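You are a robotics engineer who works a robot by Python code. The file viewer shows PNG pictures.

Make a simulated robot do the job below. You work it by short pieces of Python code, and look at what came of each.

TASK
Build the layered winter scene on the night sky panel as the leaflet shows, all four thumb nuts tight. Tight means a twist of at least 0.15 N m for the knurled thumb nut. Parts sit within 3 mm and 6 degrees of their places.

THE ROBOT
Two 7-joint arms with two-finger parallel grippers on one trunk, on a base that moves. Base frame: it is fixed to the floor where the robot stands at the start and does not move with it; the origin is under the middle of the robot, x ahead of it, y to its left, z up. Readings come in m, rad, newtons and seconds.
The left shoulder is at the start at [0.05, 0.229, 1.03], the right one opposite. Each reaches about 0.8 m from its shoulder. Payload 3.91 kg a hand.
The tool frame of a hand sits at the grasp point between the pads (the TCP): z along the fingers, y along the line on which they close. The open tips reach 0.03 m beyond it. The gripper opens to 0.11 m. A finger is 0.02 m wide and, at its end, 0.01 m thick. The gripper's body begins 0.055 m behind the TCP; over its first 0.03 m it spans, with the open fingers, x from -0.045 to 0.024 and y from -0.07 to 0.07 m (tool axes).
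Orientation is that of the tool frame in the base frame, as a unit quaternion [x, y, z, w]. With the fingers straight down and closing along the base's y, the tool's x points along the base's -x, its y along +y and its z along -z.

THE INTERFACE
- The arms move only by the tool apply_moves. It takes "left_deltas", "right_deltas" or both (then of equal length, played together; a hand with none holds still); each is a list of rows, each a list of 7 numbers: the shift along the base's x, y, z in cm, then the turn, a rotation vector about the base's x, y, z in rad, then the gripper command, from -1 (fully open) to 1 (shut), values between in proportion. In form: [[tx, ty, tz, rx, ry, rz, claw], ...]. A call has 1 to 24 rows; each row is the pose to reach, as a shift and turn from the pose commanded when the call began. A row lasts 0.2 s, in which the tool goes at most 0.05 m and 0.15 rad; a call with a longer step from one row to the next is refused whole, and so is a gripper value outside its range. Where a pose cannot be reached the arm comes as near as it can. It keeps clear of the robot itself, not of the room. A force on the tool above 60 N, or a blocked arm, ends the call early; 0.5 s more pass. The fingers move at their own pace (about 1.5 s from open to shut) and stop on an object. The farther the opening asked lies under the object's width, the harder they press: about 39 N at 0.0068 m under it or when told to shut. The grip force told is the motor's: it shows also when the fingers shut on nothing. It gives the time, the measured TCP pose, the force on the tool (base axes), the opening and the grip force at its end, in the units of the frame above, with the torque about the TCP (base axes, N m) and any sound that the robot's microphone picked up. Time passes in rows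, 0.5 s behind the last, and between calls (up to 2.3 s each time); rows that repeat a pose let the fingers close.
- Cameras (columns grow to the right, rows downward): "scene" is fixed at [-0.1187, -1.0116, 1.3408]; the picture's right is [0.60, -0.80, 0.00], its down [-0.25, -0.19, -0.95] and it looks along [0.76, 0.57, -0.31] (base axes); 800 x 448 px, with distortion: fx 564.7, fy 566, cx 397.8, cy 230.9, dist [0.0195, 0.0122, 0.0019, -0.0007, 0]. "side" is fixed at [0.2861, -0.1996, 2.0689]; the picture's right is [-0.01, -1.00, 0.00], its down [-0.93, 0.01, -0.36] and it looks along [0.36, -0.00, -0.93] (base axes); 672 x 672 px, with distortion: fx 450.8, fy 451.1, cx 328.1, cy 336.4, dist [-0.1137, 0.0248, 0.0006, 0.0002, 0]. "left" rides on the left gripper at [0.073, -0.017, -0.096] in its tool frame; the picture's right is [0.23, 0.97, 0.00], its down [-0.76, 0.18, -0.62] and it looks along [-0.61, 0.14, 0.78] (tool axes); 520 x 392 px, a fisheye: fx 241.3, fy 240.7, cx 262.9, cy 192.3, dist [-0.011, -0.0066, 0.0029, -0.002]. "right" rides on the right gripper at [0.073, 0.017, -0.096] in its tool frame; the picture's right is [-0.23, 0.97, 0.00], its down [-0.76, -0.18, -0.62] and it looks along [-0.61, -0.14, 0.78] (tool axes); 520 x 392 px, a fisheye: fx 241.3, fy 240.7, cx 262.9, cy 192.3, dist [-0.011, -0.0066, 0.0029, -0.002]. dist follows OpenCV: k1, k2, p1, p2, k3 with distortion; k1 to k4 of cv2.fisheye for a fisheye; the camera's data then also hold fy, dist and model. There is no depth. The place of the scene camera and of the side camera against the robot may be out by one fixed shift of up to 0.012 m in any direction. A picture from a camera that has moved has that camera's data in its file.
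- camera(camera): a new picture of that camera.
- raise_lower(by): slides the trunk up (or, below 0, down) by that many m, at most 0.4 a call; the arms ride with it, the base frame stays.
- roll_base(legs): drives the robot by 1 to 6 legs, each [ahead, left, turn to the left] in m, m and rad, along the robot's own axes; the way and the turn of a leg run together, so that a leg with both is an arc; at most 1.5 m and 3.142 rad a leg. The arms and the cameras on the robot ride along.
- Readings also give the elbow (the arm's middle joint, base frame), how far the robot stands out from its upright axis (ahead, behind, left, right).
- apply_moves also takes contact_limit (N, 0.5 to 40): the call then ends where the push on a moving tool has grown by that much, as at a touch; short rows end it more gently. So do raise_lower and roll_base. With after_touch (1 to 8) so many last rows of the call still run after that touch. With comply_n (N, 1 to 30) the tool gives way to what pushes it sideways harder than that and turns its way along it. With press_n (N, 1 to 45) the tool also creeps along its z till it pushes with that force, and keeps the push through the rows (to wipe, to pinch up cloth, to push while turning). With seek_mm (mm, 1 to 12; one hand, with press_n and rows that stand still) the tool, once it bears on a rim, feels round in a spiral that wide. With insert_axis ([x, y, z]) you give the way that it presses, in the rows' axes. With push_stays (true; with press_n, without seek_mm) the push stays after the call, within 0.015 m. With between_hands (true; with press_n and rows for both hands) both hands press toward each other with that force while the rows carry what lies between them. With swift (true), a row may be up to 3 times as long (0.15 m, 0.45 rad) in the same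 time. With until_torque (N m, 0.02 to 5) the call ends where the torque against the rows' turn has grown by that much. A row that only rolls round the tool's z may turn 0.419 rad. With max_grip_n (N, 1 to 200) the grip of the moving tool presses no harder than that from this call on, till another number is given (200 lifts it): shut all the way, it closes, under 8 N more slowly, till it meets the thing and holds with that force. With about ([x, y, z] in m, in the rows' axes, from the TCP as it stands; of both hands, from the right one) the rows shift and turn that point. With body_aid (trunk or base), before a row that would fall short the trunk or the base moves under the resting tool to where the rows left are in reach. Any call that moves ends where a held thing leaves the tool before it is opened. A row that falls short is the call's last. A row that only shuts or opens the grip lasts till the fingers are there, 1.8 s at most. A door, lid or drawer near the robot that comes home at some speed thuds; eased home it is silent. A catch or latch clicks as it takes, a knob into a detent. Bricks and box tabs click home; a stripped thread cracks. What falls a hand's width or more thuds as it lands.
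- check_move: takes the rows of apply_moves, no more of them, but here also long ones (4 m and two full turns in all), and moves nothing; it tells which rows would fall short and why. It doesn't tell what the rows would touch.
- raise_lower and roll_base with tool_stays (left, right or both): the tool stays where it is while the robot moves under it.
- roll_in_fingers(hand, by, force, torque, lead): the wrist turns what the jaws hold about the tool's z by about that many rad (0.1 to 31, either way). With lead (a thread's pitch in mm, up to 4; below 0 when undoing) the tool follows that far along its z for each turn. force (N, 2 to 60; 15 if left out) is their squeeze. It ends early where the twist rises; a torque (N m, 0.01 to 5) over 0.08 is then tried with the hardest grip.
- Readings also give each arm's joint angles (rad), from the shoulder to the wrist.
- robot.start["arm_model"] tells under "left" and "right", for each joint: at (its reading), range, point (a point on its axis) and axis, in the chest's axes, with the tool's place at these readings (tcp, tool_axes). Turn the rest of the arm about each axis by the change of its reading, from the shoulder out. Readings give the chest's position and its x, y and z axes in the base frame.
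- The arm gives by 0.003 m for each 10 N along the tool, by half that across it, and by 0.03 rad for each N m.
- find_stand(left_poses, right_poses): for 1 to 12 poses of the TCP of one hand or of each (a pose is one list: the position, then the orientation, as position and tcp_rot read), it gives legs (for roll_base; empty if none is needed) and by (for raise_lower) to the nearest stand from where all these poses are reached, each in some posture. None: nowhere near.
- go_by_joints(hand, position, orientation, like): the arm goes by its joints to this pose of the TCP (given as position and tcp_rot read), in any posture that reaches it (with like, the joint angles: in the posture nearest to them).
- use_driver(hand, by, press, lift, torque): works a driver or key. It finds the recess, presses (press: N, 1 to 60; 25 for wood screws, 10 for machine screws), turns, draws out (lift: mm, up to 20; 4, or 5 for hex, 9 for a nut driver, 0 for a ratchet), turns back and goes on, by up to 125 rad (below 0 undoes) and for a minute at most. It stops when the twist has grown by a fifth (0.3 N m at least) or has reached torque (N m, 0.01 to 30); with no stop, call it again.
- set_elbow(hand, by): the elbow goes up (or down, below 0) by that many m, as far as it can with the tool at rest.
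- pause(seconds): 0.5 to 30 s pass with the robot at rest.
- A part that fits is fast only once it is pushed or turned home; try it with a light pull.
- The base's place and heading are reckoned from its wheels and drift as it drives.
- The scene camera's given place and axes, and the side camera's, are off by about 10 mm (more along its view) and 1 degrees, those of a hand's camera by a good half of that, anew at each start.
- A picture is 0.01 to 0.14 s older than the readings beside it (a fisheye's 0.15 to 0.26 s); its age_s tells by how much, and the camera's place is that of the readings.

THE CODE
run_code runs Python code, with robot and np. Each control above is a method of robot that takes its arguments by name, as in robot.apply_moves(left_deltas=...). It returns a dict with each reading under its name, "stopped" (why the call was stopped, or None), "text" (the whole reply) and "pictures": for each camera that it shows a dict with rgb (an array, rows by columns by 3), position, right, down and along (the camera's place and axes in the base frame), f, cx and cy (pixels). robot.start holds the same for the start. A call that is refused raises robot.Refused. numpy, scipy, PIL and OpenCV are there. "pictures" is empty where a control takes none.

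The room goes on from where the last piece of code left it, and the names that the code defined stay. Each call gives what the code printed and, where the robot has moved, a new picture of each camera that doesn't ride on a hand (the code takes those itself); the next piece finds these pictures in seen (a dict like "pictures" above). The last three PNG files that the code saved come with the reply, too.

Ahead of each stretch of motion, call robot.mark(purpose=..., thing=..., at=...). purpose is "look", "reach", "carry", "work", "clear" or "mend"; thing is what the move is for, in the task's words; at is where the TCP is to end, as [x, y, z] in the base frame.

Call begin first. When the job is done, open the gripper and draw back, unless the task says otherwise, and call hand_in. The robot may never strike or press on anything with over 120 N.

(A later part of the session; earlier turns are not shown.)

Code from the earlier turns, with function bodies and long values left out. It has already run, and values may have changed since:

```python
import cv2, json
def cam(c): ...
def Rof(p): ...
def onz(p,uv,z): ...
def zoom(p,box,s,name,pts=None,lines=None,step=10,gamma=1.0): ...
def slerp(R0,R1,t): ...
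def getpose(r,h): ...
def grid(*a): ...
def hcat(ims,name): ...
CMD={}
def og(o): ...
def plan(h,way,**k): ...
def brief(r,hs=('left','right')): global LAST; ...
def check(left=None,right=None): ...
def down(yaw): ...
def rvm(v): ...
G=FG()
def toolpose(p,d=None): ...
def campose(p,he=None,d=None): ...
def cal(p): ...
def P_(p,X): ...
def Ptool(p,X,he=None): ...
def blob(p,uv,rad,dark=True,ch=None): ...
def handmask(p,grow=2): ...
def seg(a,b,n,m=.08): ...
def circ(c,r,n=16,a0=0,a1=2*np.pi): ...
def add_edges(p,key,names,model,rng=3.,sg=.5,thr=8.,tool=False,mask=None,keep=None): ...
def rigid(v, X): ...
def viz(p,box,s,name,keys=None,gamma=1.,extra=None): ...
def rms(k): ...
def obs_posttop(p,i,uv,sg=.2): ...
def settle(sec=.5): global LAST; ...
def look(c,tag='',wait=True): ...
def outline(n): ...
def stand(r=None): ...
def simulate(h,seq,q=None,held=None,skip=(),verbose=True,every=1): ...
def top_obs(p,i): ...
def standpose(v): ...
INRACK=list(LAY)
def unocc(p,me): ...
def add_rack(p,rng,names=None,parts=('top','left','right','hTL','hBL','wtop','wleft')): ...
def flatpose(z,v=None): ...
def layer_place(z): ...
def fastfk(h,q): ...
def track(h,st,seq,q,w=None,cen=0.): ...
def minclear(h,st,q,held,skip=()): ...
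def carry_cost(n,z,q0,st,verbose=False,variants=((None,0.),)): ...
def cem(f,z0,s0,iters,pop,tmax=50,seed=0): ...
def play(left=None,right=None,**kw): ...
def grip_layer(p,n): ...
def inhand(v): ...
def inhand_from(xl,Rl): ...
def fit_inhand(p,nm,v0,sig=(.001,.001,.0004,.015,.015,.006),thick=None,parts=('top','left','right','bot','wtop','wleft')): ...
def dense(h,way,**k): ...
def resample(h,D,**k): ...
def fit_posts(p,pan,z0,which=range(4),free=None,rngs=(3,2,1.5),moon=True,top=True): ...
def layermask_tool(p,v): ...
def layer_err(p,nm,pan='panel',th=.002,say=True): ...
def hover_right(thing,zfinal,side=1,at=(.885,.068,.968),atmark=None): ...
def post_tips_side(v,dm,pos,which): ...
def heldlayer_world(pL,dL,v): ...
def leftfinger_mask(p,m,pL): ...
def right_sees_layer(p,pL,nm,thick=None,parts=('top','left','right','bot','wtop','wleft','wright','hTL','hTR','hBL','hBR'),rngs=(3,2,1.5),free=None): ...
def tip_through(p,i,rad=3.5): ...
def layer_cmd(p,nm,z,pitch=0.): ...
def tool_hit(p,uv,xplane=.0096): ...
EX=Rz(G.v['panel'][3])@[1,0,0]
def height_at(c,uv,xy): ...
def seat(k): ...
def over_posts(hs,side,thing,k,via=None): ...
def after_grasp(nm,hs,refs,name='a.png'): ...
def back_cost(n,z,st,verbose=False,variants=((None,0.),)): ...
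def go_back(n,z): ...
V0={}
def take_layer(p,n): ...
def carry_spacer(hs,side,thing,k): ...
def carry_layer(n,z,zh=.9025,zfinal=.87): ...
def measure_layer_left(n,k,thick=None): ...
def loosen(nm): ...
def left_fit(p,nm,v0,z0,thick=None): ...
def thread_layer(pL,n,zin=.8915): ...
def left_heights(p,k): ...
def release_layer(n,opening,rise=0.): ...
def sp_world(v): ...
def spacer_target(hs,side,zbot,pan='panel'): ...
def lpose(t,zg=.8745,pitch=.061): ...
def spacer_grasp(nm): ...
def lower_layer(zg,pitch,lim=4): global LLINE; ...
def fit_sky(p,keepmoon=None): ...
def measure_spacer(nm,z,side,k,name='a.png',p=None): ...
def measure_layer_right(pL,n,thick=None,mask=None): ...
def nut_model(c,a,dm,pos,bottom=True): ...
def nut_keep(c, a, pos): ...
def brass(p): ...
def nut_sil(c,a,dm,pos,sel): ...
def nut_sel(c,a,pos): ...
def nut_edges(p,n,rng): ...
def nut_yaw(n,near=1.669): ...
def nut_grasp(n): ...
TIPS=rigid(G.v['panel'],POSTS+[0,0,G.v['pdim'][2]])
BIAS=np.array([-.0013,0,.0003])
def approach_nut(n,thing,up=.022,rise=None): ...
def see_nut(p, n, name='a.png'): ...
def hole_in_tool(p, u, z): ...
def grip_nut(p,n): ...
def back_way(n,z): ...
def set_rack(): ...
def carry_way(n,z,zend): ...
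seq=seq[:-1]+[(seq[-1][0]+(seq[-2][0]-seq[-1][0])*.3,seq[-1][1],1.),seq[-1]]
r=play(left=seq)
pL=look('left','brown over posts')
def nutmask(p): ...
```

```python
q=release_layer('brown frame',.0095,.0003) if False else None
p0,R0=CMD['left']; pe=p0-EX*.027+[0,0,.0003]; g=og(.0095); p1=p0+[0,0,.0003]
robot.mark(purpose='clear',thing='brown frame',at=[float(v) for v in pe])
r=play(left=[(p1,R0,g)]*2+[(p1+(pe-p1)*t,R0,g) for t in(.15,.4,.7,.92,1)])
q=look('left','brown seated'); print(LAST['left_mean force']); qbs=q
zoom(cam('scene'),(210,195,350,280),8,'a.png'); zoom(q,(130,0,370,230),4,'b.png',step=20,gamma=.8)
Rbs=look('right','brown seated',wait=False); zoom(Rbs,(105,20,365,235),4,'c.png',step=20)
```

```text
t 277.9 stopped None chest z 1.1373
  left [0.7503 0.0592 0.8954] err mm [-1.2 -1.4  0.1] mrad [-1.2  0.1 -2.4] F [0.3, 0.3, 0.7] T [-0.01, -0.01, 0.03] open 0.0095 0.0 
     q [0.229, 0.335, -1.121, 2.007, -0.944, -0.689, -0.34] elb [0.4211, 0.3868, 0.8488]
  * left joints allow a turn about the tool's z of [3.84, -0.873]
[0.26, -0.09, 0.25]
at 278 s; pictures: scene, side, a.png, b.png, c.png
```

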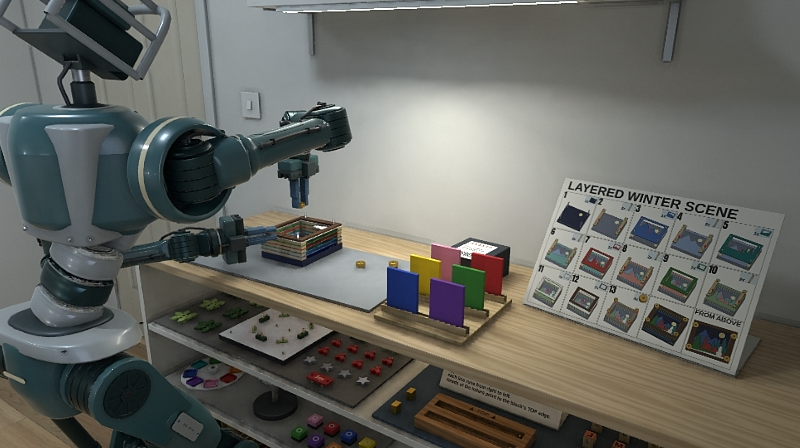

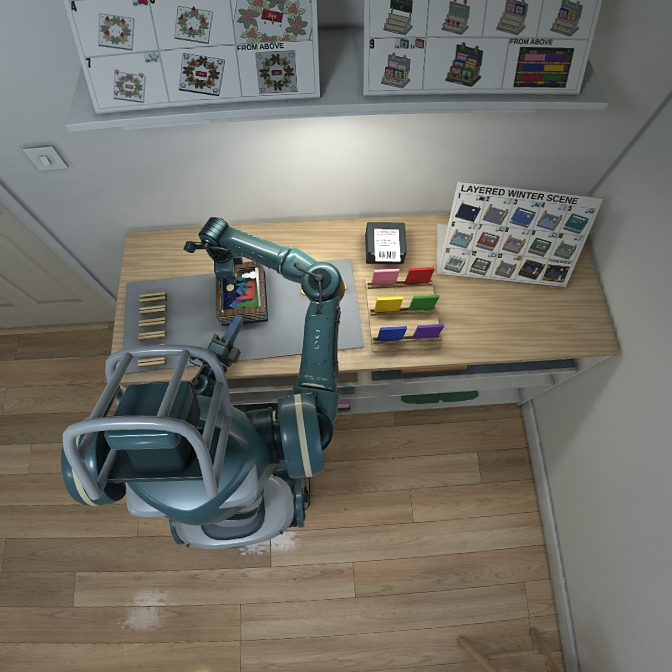

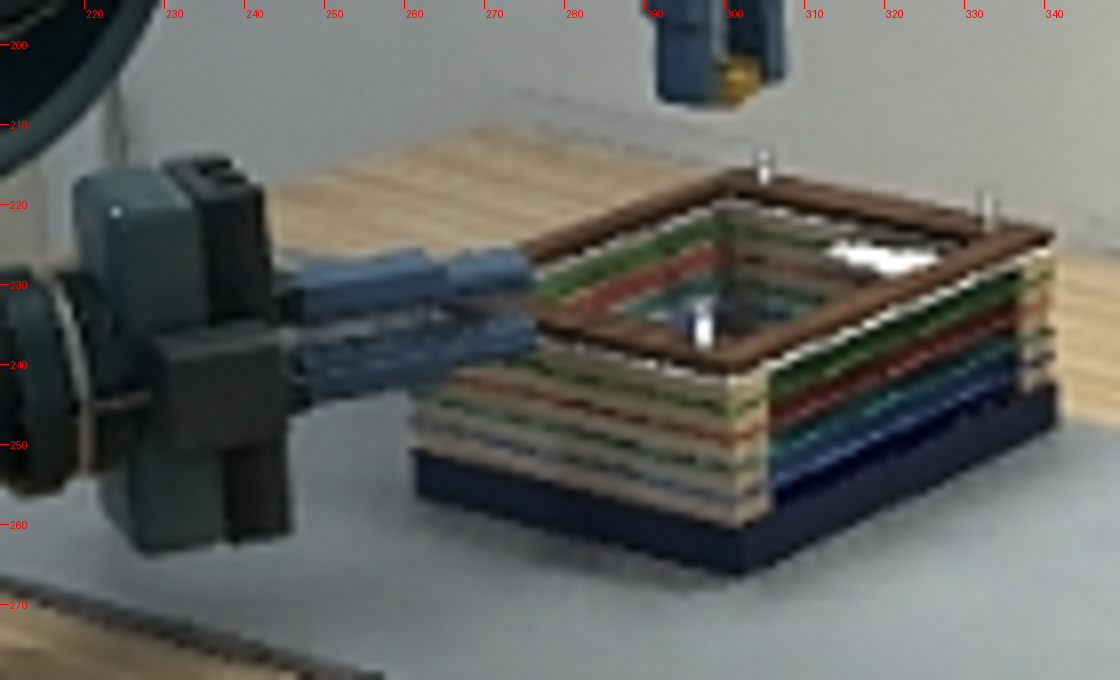

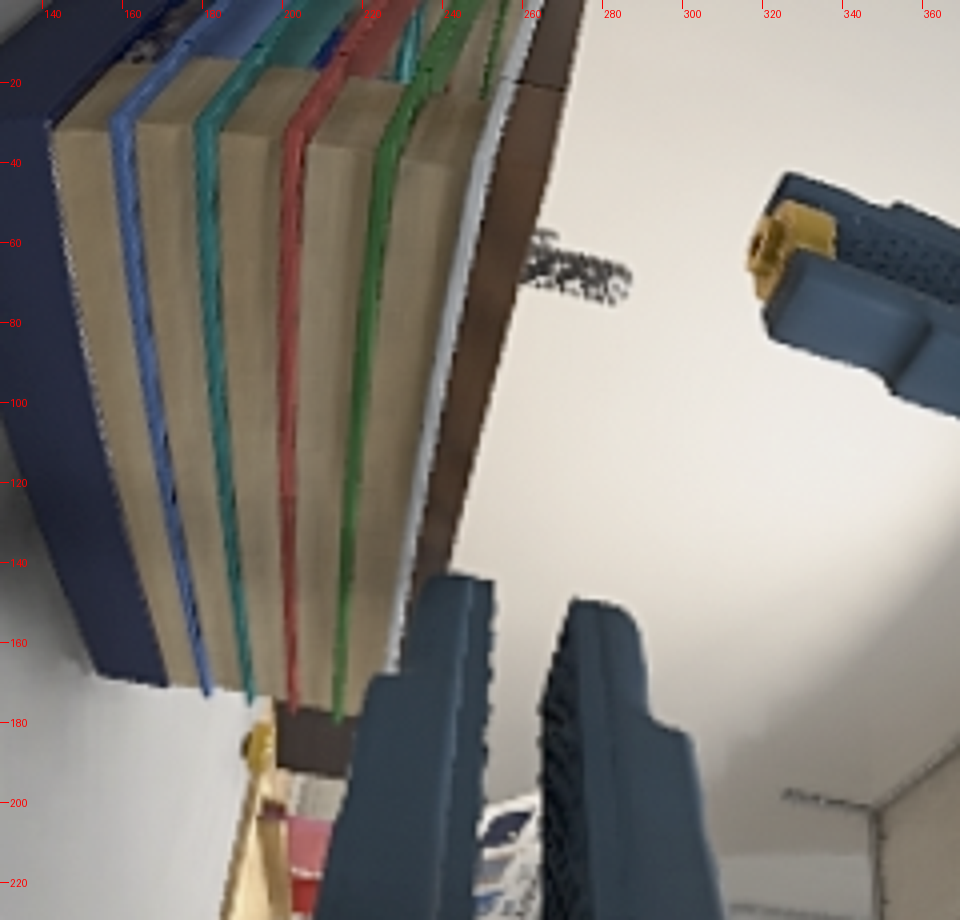

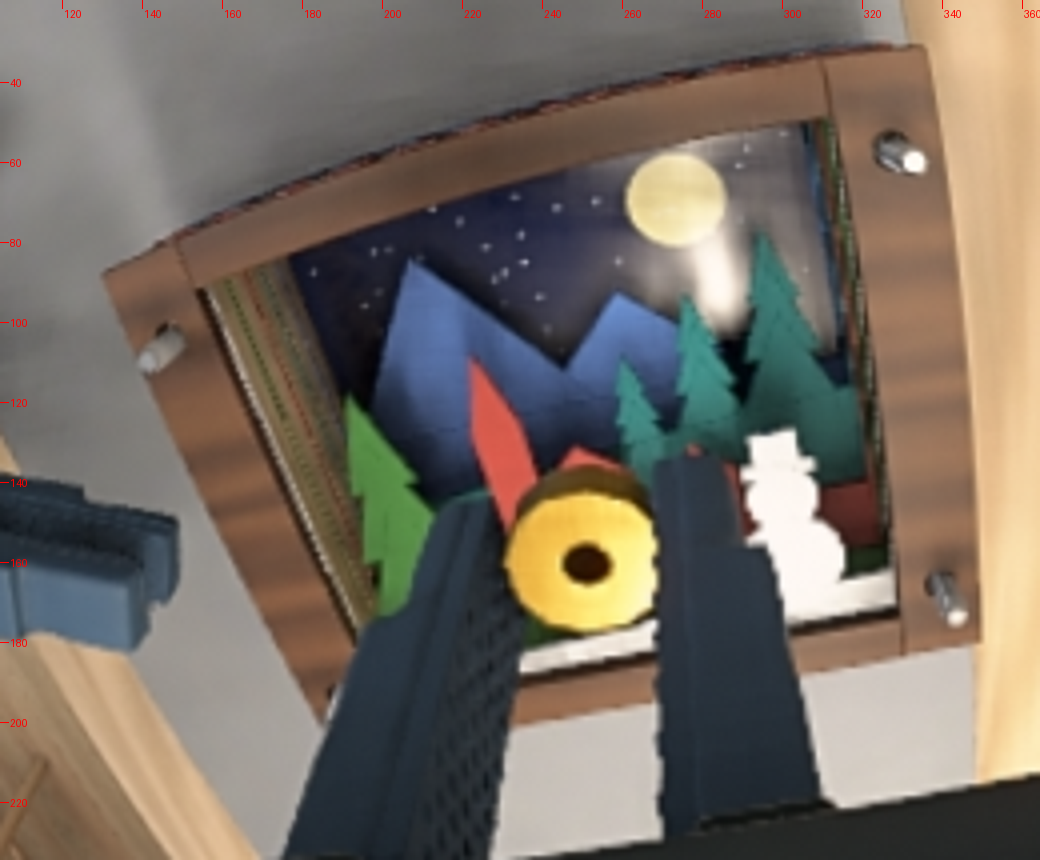

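```python
x0,Rflat=layer_place(.9); ax=Rflat[:,0]            # horizontal axis across the fingers
Rp=rvm(ax*.07)@Rflat
if Rp[2,2]>0: Rp=rvm(-ax*.07)@Rflat
tip=rigid(G.v['panel'],np.array([-.074,-.004,0])); tip[2]=.8846+.010
xp=tip-Rp[:,2]*.03; print(xp,Rp.round(3),CMD['left'][0])
robot.mark(purpose='work',thing='hold the frame and panel down for the thumb nuts',at=[float(v) for v in xp])
p0,R0=CMD['left']; end=xp+[0,0,.002]
s=plan('left',[(np.r_[p0[:2]+(xp[:2]-p0[:2])*.1,end[2]+.008],slerp(R0,Rp,.5),1.,.004),(end+[0,0,.007],Rp,1.,.004),(end,Rp,1.)],vmax=.009)
for a in s: print(a[0],a[2])
print(check(left=s)); _=simulate('left',s,every=3)
```

```text
[0.7763 0.0574 0.8967] [[ 0.391  0.064  0.918]
 [ 0.92  -0.027 -0.39 ]
 [-0.     0.998 -0.07 ]] [0.7515 0.0606 0.8953]
[0.7523 0.0605 0.8989] 0.8821749941564222
[0.7548 0.0602 0.9057] 0.9857626720742613
[0.7628 0.0591 0.9063] 1.0
[0.7709 0.0581 0.9059] 1.0
[0.7763 0.0574 0.9024] 1.0
[0.7763 0.0574 0.8987] 1.0
every row is in reach
0 [0.752 0.06  0.899] [ 0.24  0.34 -1.12  2.02 -0.9  -0.71 -0.37] 0.0 [0.43 0.39 0.85] [(0.011, 'fing', 'panel'), (0.021, 'fore', 'torso')]
3 [0.771 0.058 0.906] [ 0.33  0.32 -1.13  2.01 -0.73 -0.76 -0.46] 0.0 [0.45 0.39 0.86] [(-0.006, 'fing', 'panel'), (0.032, 'body', 'table')]
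5 [0.776 0.057 0.899] [ 0.34  0.32 -1.12  1.98 -0.73 -0.74 -0.45] 0.0001 [0.45 0.39 0.86] [(-0.012, 'fing', 'panel'), (0.026, 'body', 'table')]
at 278 s; pictures: scene, side
```

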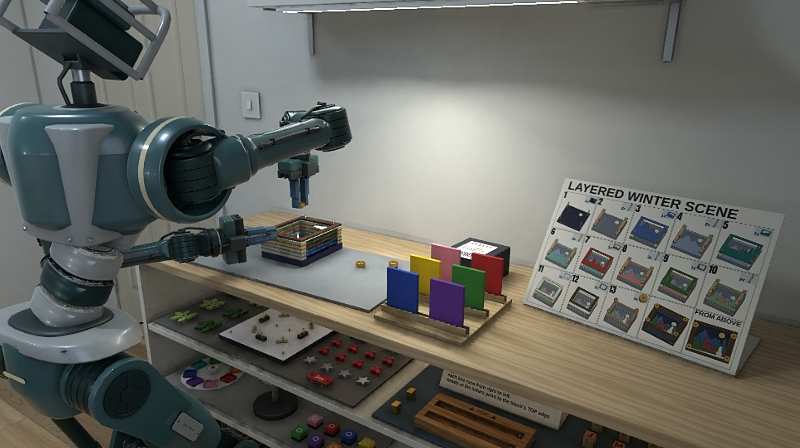

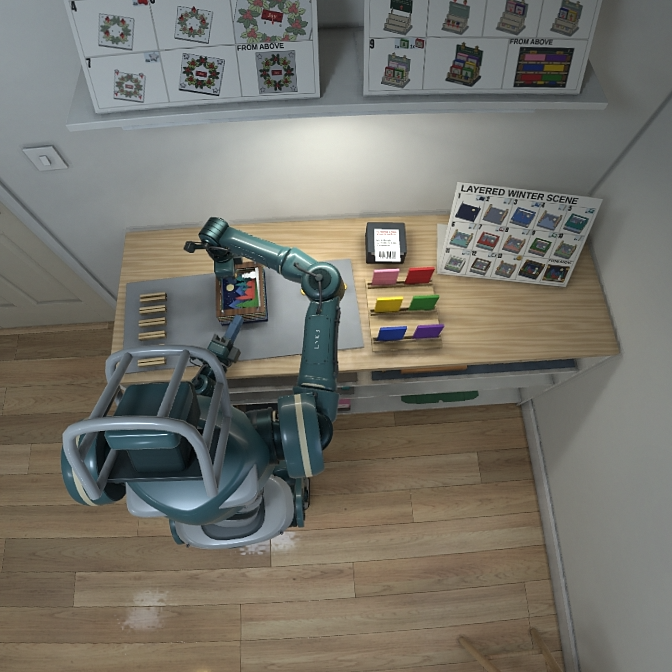

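```python
r=play(left=s); assert not r['stopped']
try:
    r=robot.apply_moves(left_deltas=[[0,0,0,0,0,0,1.]]*6,press_n=10,insert_axis=[0,0,-1],push_stays=True); print(r['text']); brief(r,['left'])
    CMD['left']=list(getpose(r,'left'))
except robot.Refused as e: print('refused',e)
```

```text
t 280.0 stopped None chest z 1.1373
  left [0.7752 0.0568 0.9003] err mm [-1.1 -0.6  1.6] mrad [ 2.6  3.  -3.1] F [0.6, 0.3, -0.5] T [0.0, 0.01, 0.02] open 0.0001 26.3 
     q [0.335, 0.316, -1.124, 1.981, -0.721, -0.744, -0.463] elb [0.4593, 0.387, 0.8577]
  * left joints allow a turn about the tool's z of [3.84, -1.047]
time_s: 281.4
left_position: [0.7761, 0.0561, 0.895]
left_tcp_rot: [0.607, 0.399, 0.379, 0.574]
left_contact_force: [-0.3, 2.4, 9.5]
left_mean force: [-0.29, 0.92, 7.0]
left_still pressing with: 10
left_wrist_torque: [-0.09, -0.27, 0.0]
left_opening: 0.0001
left_finger_force: 26.4
left_joint angles: [0.314, 0.311, -1.115, 1.96, -0.771, -0.71, -0.429]
left_elbow: [0.4489, 0.387, 0.8546]
right_position: [0.8849, 0.0675, 0.9679]
right_tcp_rot: [0.673, 0.74, 0.003, -0.001]
right_contact_force: [1.3, -0.3, -0.4]
right_mean force: [-0.4, -0.02, -0.08]
right_wrist_torque: [0.02, 0.0, -0.01]
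right_opening: 0.0231
right_finger_force: 39.1
right_joint angles: [1.737, 0.298, -1.773, 1.279, -1.372, 1.466, -0.571]
right_elbow: [0.7279, -0.1913, 1.181]
left joints allow a turn about the tool's z of: [3.84, -1.047]
trunk travel left (down, up): [-0.36, 0.143]
robot x, y, heading: [0.3398, 0.0592, 0.138]
stands out: [0.594, 0.295, 0.37, 0.369]
chest position: [0.3414, 0.06, 1.1371]
chest axes: [[0.9902, 0.1395, 0.0007], [-0.1395, 0.9902, -0.0003], [-0.0007, 0.0002, 1.0]]
t 281.4 stopped None chest z 1.1371
  left [0.7761 0.0561 0.895 ] err mm [-0.2 -1.3 -3.7] mrad [ -4.2 -15.   -3.9] F [-0.3, 2.4, 9.5] T [-0.09, -0.27, 0.0] open 0.0001 26.4 
     q [0.314, 0.311, -1.115, 1.96, -0.771, -0.71, -0.429] elb [0.4489, 0.387, 0.8546]
  * left_mean force [-0.29, 0.92, 7.0]
  * left_still pressing with 10
  * right_mean force [-0.4, -0.02, -0.08]
  * left joints allow a turn about the tool's z of [3.84, -1.047]
at 281 s; pictures: scene, side
```

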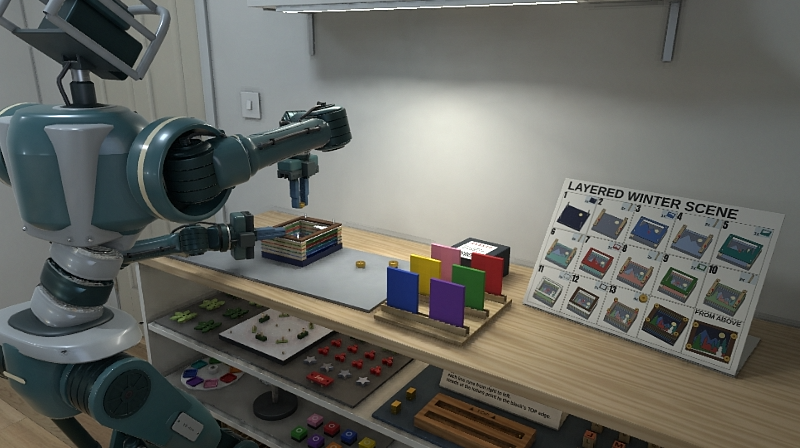

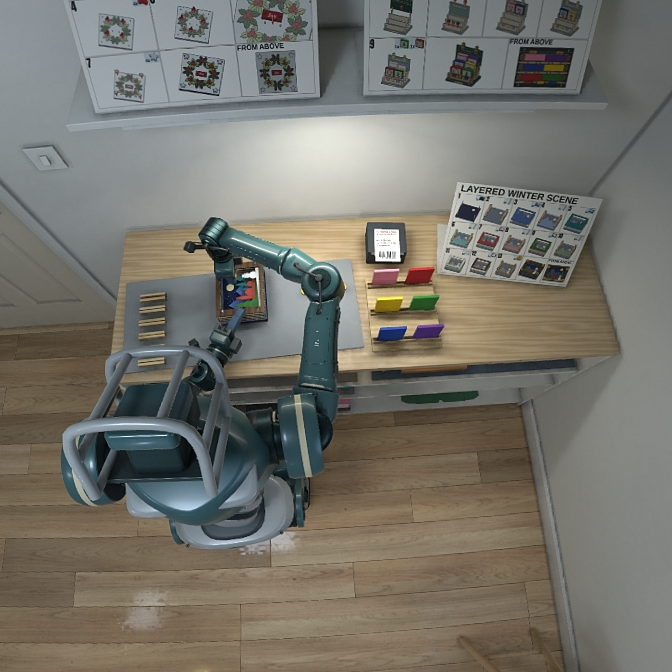

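```python
Rh=look('right','frame held down'); Lh=look('left','frame held down',wait=False); print(LAST['left_mean force'])
Rh['mask']=nutmask(Rh); fit_sky(Rh)
ims=[]
for i in(0,2,3):
    u=P_(Rh,TIPS[i])[0]; ims.append(zoom(Rh,(u[0]-12,u[1]-14,u[0]+12,u[1]+10),20,None,pts=P_(Rh,TIPS[i]+np.array([[0,0,0],[0,0,.002],[0,0,-.0115]])),step=5))
hcat(ims,'a.png'); zoom(Lh,(190,0,370,230),4.5,'b.png',step=20,gamma=.8,pts=P_(Lh,TIPS))
print(G.v['he_right'],G.v['he_left'])
```

```text
[0.11, 1.27, 9.35]
stars 17 moon (18, 0.32) sd [0.17 0.18 0.31 1.15 1.14 0.96] tool-cmd mm [-0.88  0.28  0.01]
[-0.0028  0.0075 -0.0018  0.0092 -0.0136  0.0017] [-0.0012  0.0027  0.0036  0.0018  0.0019  0.0017]
at 282 s; pictures: scene, side, a.png, b.png
```

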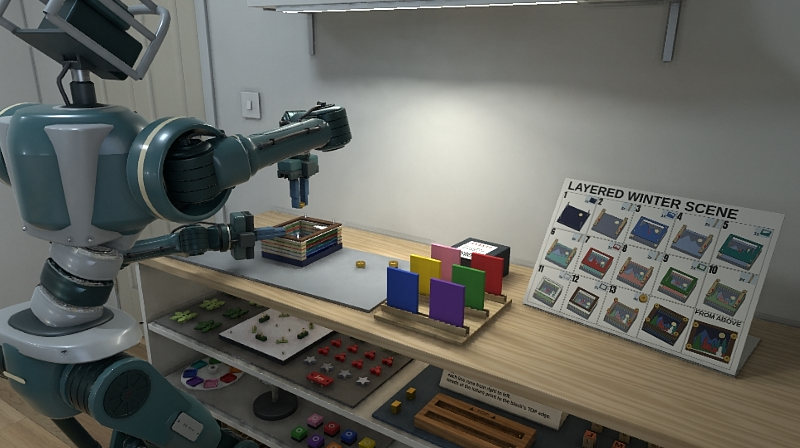

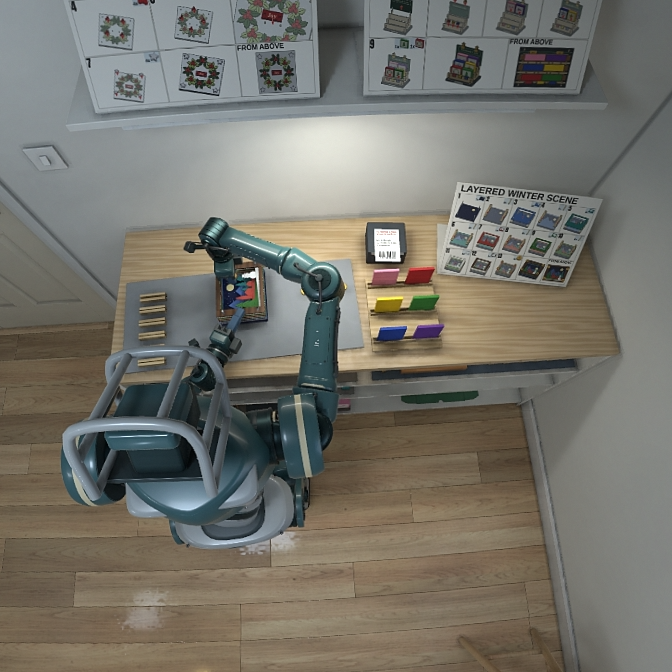

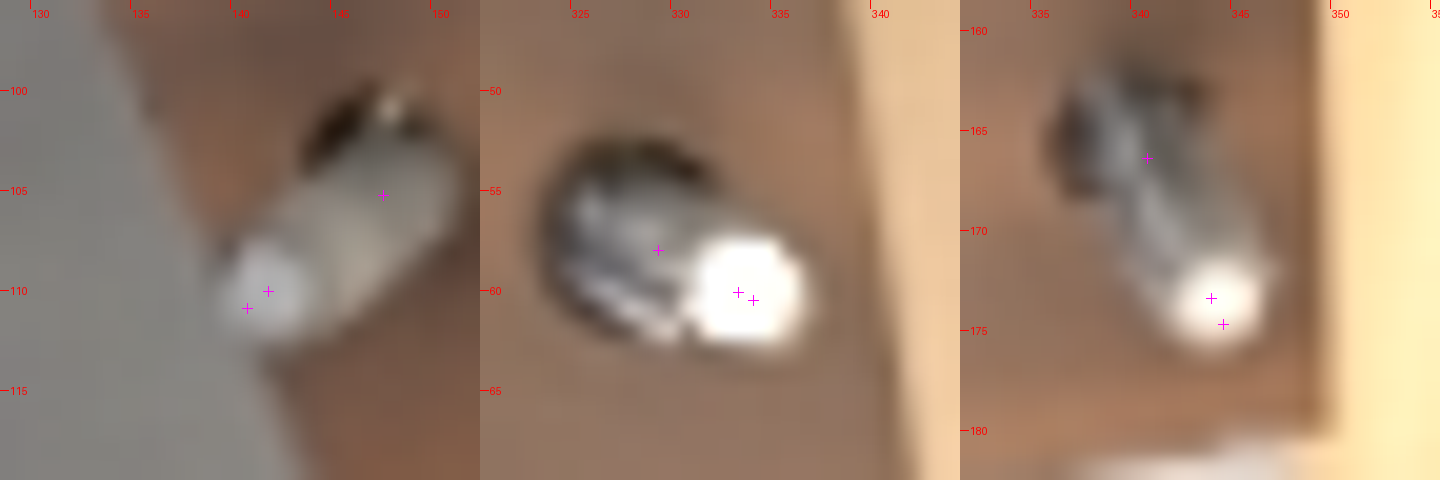

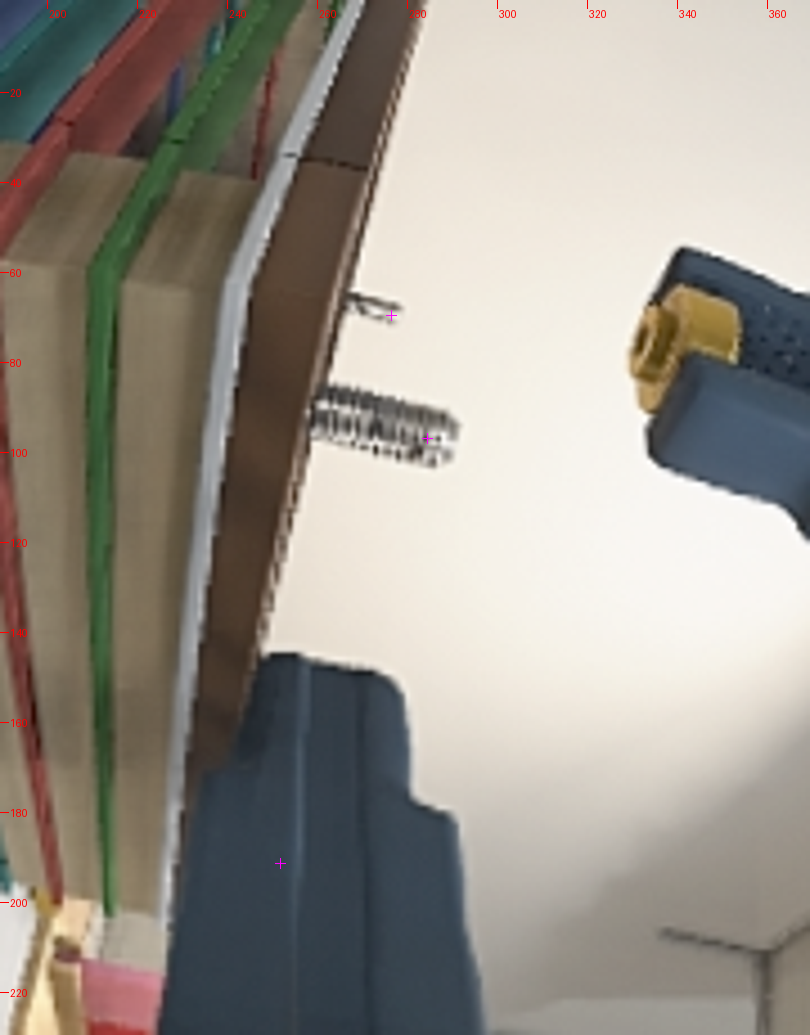

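```python
NB=.0125
def over_post(i,hn,yaw,thing,via=None,gap=.005):
    R=down(yaw); x=TIPS[i]+[0,0,gap+hn[2]+NB]-R@np.r_[hn[:2],0]-BIAS*[.8,0,0]; p0,R0=CMD['right']
    robot.mark(purpose='carry',thing=thing,at=[float(v) for v in x-[0,0,gap+.002]])
    s=plan('right',(via or [])+[(np.r_[x[:2]+(p0[:2]-x[:2])*.04,x[2]+.014],slerp(R0,R,.97),1.,.02),(x,R,1.)],vmax=.034)
    s=s[:-1]+[(x+(s[-2][0]-x)*.3,R,1.),s[-1]]
    print(len(s),track('right',stand(),s,LAST['right_joint angles'])[-1].round(2))
    t=check(right=s); assert 'every row' in t,t
    r=play(right=s); assert not r['stopped']; return r
hn=np.array([-.0004,0,.0222])
over_post(0,hn,3.7,'first thumb nut onto the near left post')
Rn=look('right','nut over NL'); Ln=look('left','nut over NL',wait=False); print(LAST['left_mean force'])
Rn['mask']=nutmask(Rn)
zoom(Rn,(100,0,460,240),3.5,'a.png',step=20,pts=P_(Rn,TIPS)); zoom(Ln,(245,50,345,150),9,'b.png',step=10,gamma=.9)
```

```text
19 [ 1.66  0.31 -1.72  1.59 -1.49  1.44 -2.29]
t 286.0 stopped None chest z 1.1375
  right [0.7949 0.0998 0.9351] err mm [-3.3  0.7  0.4] mrad [-0.3  8.2 -3.5] F [0.2, 0.2, -0.3] T [-0.03, -0.04, -0.04] open 0.0228 39.2 
     q [1.663, 0.305, -1.73, 1.592, -1.477, 1.44, -2.286] elb [0.7347, -0.192, 1.1629]
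  * left_still pressing with 10
  * right joints allow a turn about the tool's z of [5.585, -0.698]
[-0.11, 1.55, 8.97]
at 287 s; pictures: scene, side, a.png, b.png
```

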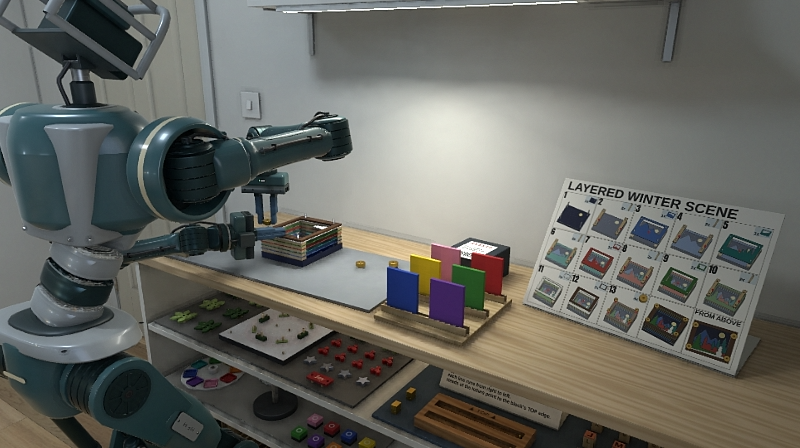

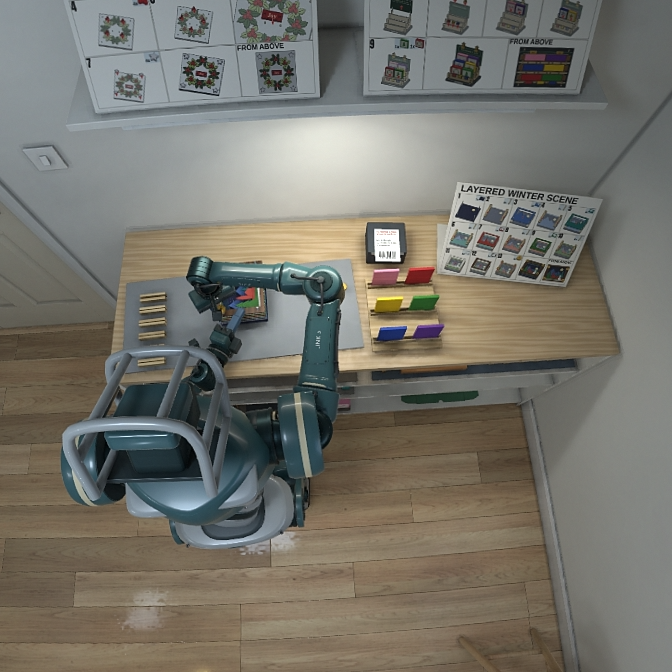

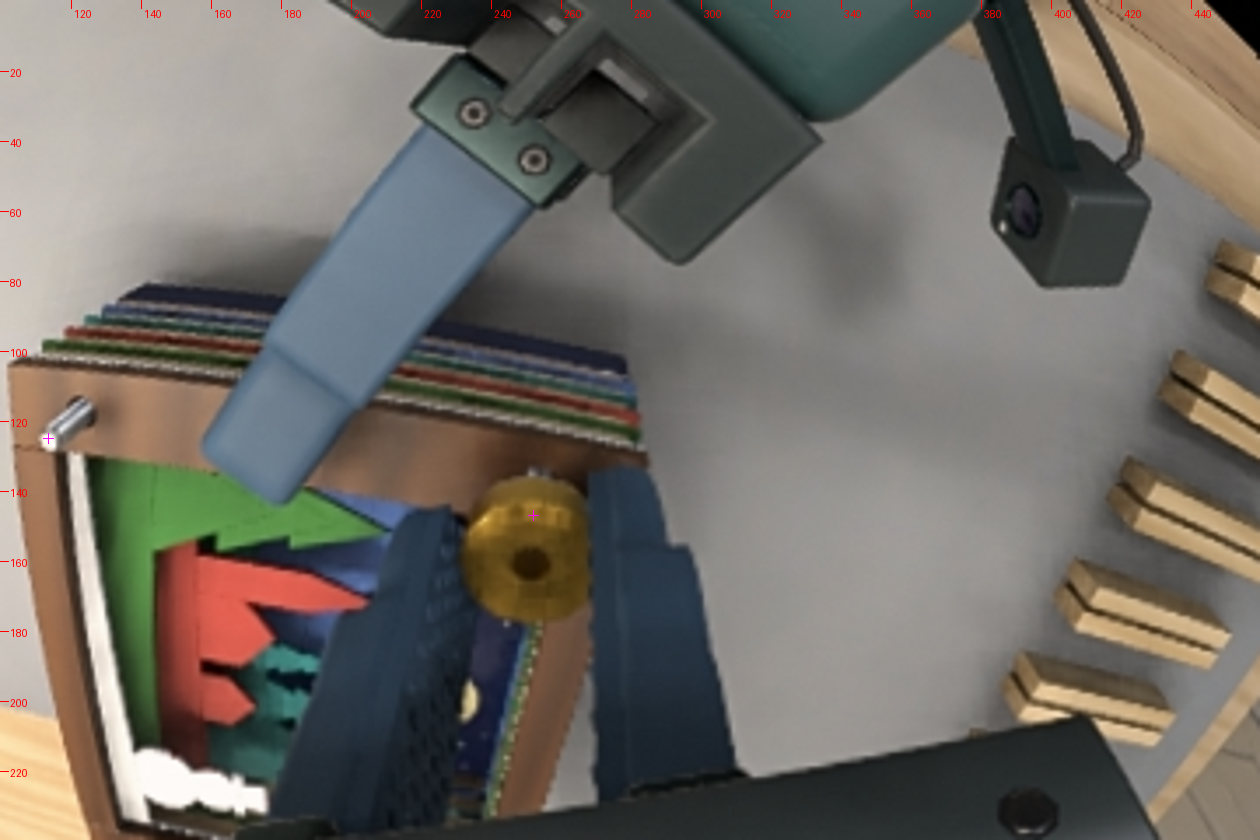

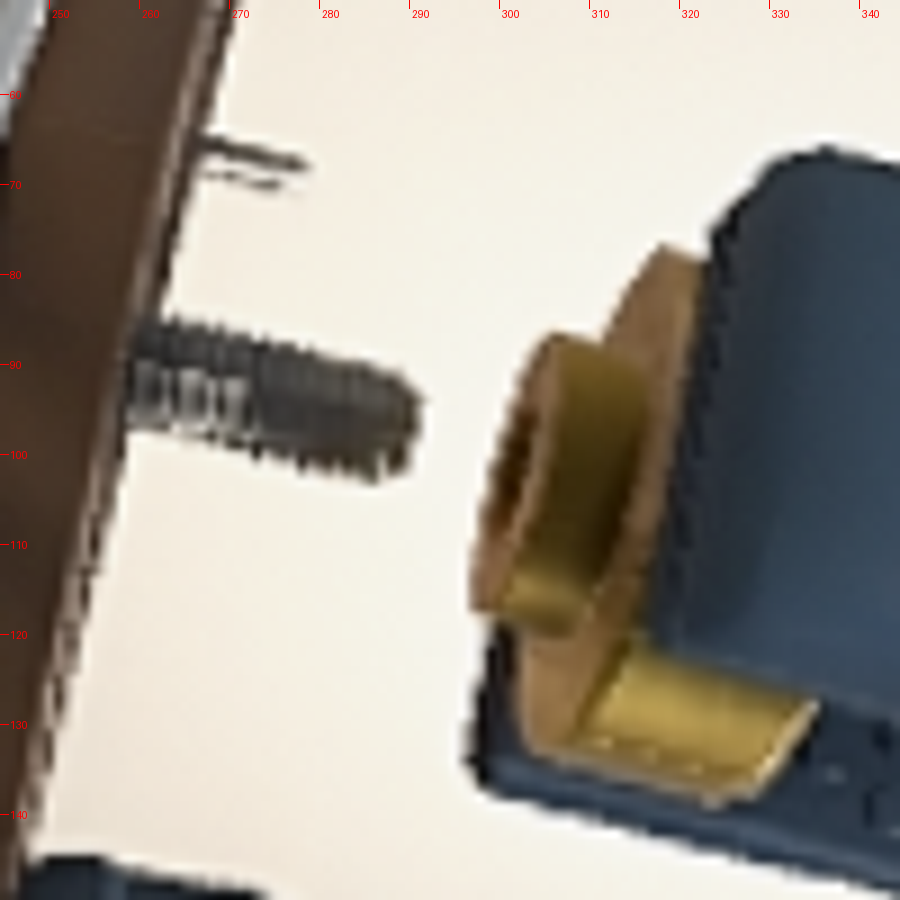

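```python
def frame_model(f,dm,v,pos):
    W,H,w,h=dm; S=[seg([-W,-H,0],[-W,H,0],14,.04),seg([W,-H,0],[W,H,0],14,.04),seg([-W,H,0],[W,H,0],16,.03),seg([-W,-H,0],[W,-H,0],16,.03),
       seg([-w,-h,0],[-w,h,0],12,.06),seg([w,-h,0],[w,h,0],12,.06),seg([-w,h,0],[w,h,0],12,.06)]
    X=np.concatenate(S); return rigid(v,rigid(f,X))
def add_frame(p,rng,mask=None):
    return add_edges(p,'frame',['frame','fdim','panel'],frame_model,rng,mask=p['mask'] if mask is None else mask,thr=8,sg=.5)
def left_hand_mask(p):
    m=p['mask'].copy(); x,R=getpose(LAST,'left')
    for z0,z1,hx,hy in((.03,.0,.012,.012),(0,-.03,.012,.015),(-.03,-.06,.012,.015)):
        X=grid([-hx,hx],[-hy,hy],[z0,z1])@R.T+x; u=P_(p,X)
        if np.abs(u).max()<2000: cv2.fillConvexPoly(m,cv2.convexHull(u.round().astype(np.int32)),1)
    return m
G.var('frame',[0,0,.056,0],[.001,.001,.0007,.01]); G.var('fdim',[.0847,.0697,.0653,.0583],[.0005]*4)
Rh['mask']=left_hand_mask(Rh); Rn['mask']=left_hand_mask(Rn)
obs_posttop(Rh,2,blob(Rh,P_(Rh,TIPS[2])[0],4.2,dark=False),.3); obs_posttop(Rh,3,blob(Rh,P_(Rh,TIPS[3])[0],3.5,dark=False),.3); obs_posttop(Rh,0,[141.7,110.0],.3)
for rng in(2,1.5,1.2): add_frame(Rh,rng); G.solve(free=[Rh['pn'],'frame','fdim'],it=3)
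print(G.v['frame'],G.v['fdim'],rms((Rh['id'],'frame')))
u=blob(Rn,P_(Rn,TIPS[1])[0],3.8,dark=False); print('NR tip',P_(Rn,TIPS[1]),u); obs_posttop(Rn,1,u,.3); G.solve(free=[Rn['pn']],it=3)
for rng in(2,1.5,1.2): add_frame(Rn,rng); G.solve(free=[Rn['pn']],it=3)
def nut_off(p,i,hn):
    x,R=toolpose(p); c=x+R@(hn+[0,0,.013]); e=c-TIPS[i]; print('collar-tip mm',(e*1e3).round(2),'tool-cmd',((x-p['cmd'][0])*1e3).round(2),'sd',(G.sd[p['pn']]*1e3).round(2)); return e
print(rms((Rn['id'],'frame'))); e=nut_off(Rn,0,hn)
viz(Rh,(105,20,365,235),4,'a.png',keys=['frame']); viz(Rn,(90,80,310,240),5.5,'b.png',keys=['frame'],extra=P_(Rn,np.array([TIPS[0],TIPS[0]-[0,0,.0117],TIPS[1]])))
# left camera: horizontal bearing of collar against post
pc=cal(Ln); 
def bearing(p,uv):
    X=onz(cal(p),np.array(uv,float),campose(p)[0][2]+.001)[0]-campose(p)[0]; return X
def ray(p,uv):
    pos=campose(p)[0]; d=Rof(p)[:,2].copy(); a=np.zeros(2); B=Rof(p)
    for it in range(8):
        f=lambda a:P_(p,pos+.1*(B@np.r_[a,1]))[0]; u=f(a); J=np.stack([(f(a+dd)-u)/1e-4 for dd in([1e-4,0],[0,1e-4])],1); a=a+np.linalg.solve(J,np.array(uv)-u)
    d=B@np.r_[a,1]; return d/np.linalg.norm(d)
D=np.linalg.norm((TIPS[0]-campose(Ln)[0])[:2])
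for nm,uv in(('post mid',(275,93.7)),('post top',(286,96.5)),('tip',(290.6,97)),('collar',(301.6,101.8)),('collar edges',((306.3+298.3)/2,(86.5+117.3)/2))):
    d=ray(Ln,uv); print(nm,'side mm',round(np.arctan2(d[1],d[0])*D*1e3,2),'height',round(campose(Ln)[0][2]+d[2]/np.hypot(*d[:2])*D,4),'dir',d.round(2))
```

```text
[-0.0003  0.0005  0.0553 -0.0007] [0.0844 0.0695 0.0651 0.0582] (75, 0.57)
NR tip [[113.3484 124.8975]] [113.4928 125.4811]
(35, 0.61)
collar-tip mm [-0.22 -0.08  5.12] tool-cmd [-1.04 -0.11  0.62] sd [0.17 0.17 0.25 1.15 1.15 1.03]
post mid side mm -63.76 height 0.891 dir [ 0.8  -0.6   0.05]
post top side mm -63.78 height 0.8956 dir [ 0.8 -0.6  0.1]
tip side mm -63.5 height 0.8974 dir [ 0.8  -0.6   0.11]
collar side mm -64.24 height 0.9023 dir [ 0.79 -0.6   0.16]
collar edges side mm -64.2 height 0.9026 dir [ 0.79 -0.6   0.16]
at 287 s; pictures: a.png, b.png
```

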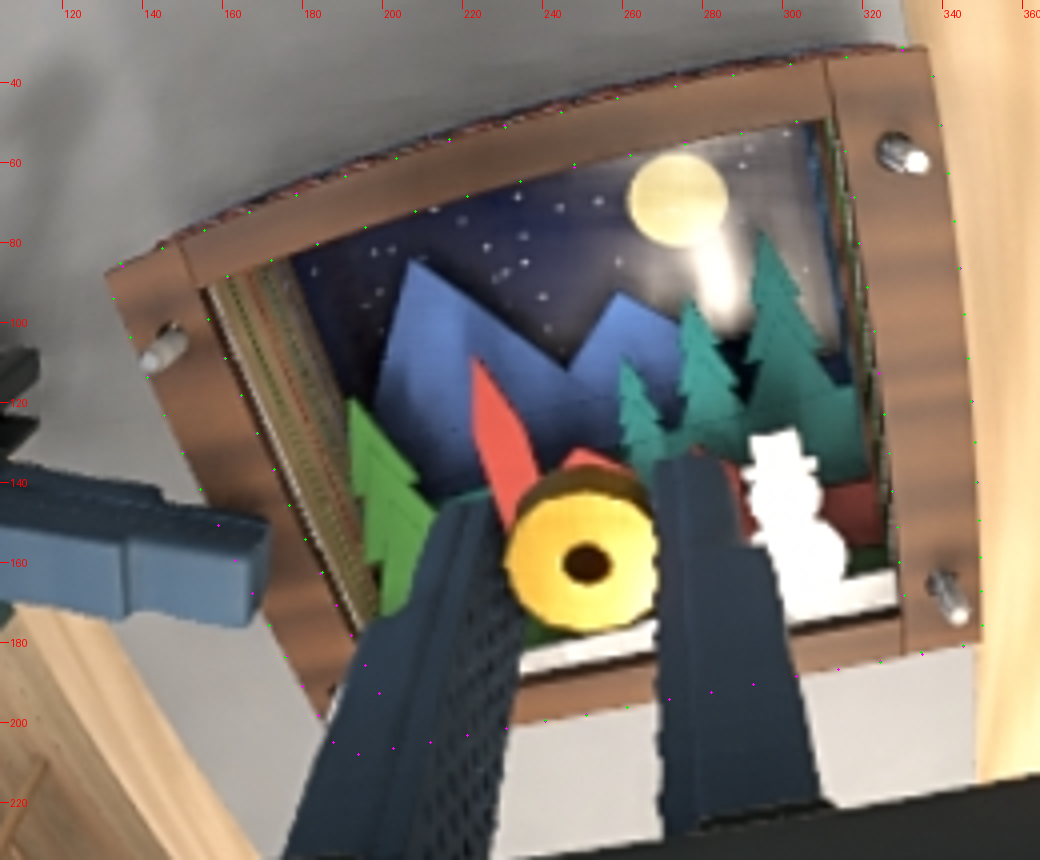

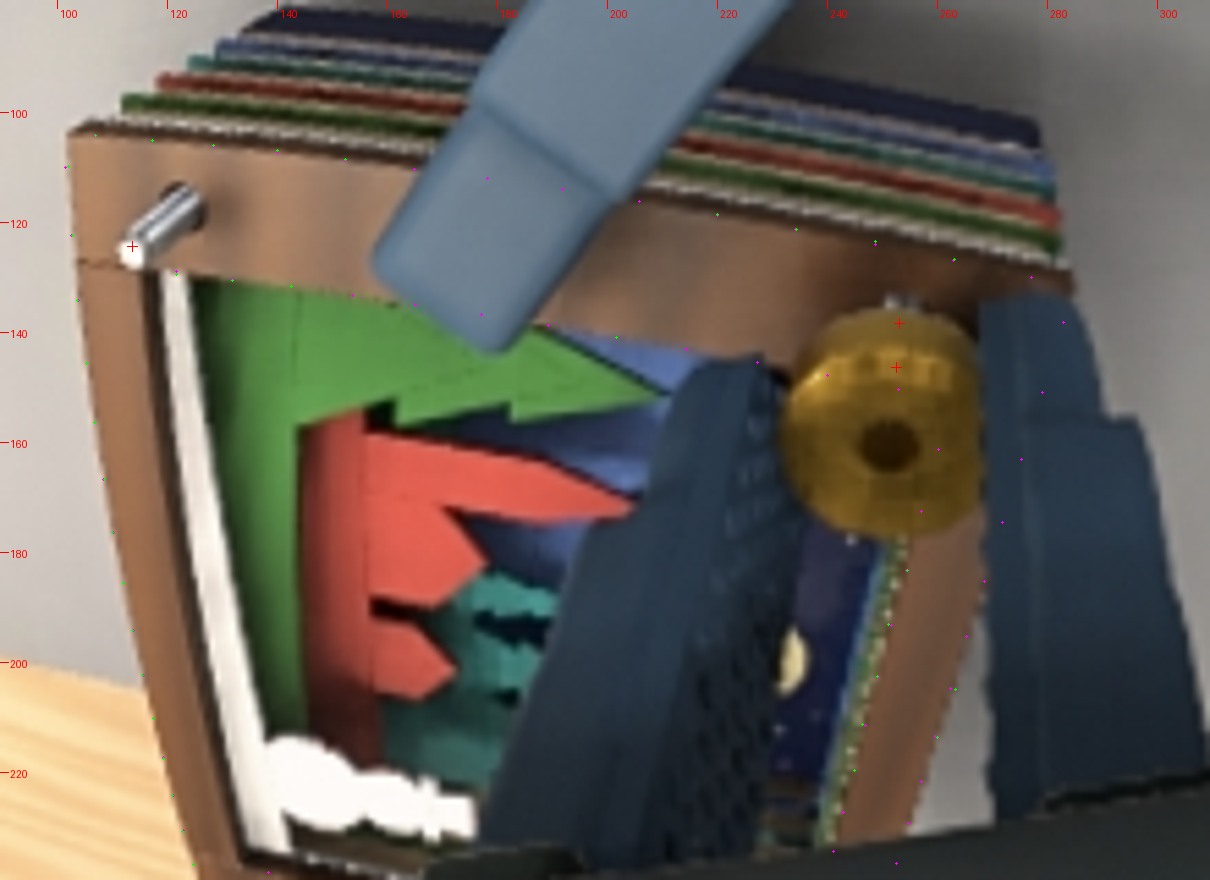

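```python
p0,R0=CMD['right']; xy=p0[:2]+[.0003,.0003]; Z0=p0[2]; ZT0=Z0-.0051
rows=[(np.r_[xy,z],R0,1.) for z in (Z0-.0015,Z0-.0035,Z0-.005,Z0-.006,Z0-.007,Z0-.008,Z0-.009)]
r=play(right=rows,contact_limit=3)
Ln2=look('left','nut on NL'); print(LAST['right_mean force'],LAST['left_mean force'],LAST['right_position'],'tip level',ZT0)
zoom(Ln2,(245,50,345,150),9,'b.png',step=10,gamma=.9)
```

```text
t 288.3 stopped None chest z 1.1375
  right [0.796  0.0993 0.9269] err mm [-2.5 -0.1  1.2] mrad [-0.3  8.2 -5.4] F [1.2, -0.9, 0.1] T [0.0, -0.02, -0.02] open 0.0222 39.5 
     q [1.649, 0.304, -1.738, 1.59, -1.489, 1.428, -2.283] elb [0.7307, -0.1898, 1.1594]
  * left_still pressing with 10
  * right joints allow a turn about the tool's z of [5.585, -0.698]
[0.66, 0.08, -0.44] [-0.73, 1.09, 9.17] [0.796, 0.0993, 0.9269] tip level 0.9296033084777752
at 289 s; pictures: scene, side, b.png
```

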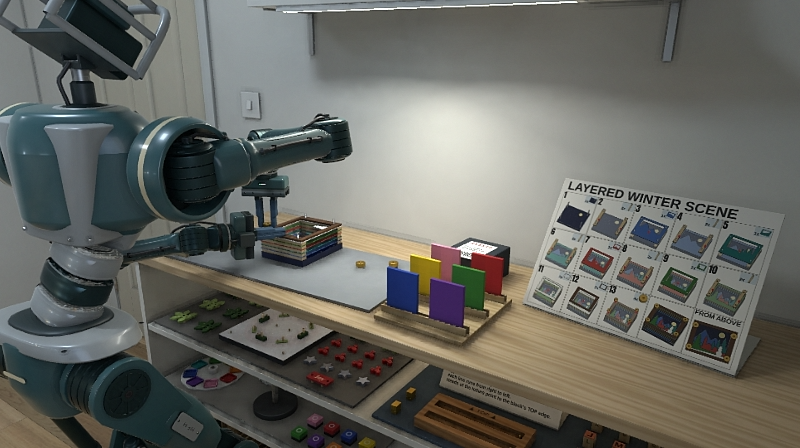

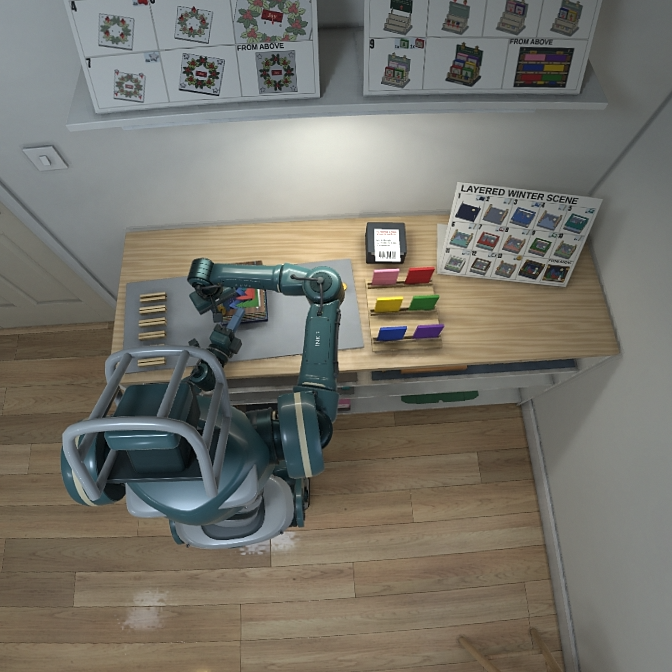

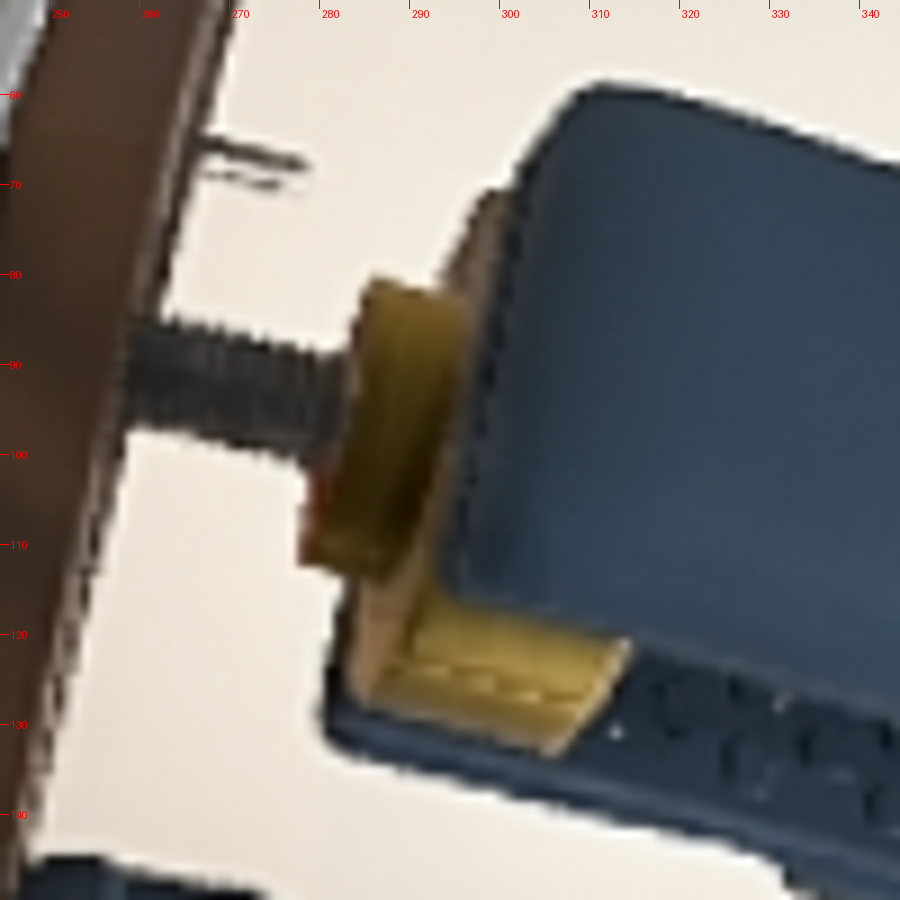

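```python
Z1=CMD['right'][0][2]
rows=[(np.r_[xy,Z1-d],R0,1.) for d in (.0007,.0014,.0021,.0028,.0035,.0042)]
r=play(right=rows,contact_limit=3)
Ln3=look('left','nut on NL'); print(LAST['right_mean force'],LAST['left_mean force'],LAST['right_position'],'tip level',ZT0)
zoom(Ln3,(245,50,345,150),9,'b.png',step=10,gamma=.9)
```

```text
t 290.1 stopped None chest z 1.1375
  right [0.7977 0.0998 0.9242] err mm [-0.8  0.4  2.7] mrad [ 0.3  6.3 -5.4] F [0.6, 0.0, -0.3] T [0.01, -0.06, 0.0] open 0.0222 39.0 
     q [1.644, 0.304, -1.742, 1.588, -1.496, 1.422, -2.283] elb [0.7329, -0.1909, 1.1545]
  * left_still pressing with 10
  * right joints allow a turn about the tool's z of [5.585, -0.698]
[0.99, -0.34, -0.31] [-0.47, 1.09, 10.24] [0.7979, 0.0997, 0.9239] tip level 0.9296033084777752
at 291 s; pictures: scene, side, b.png
```

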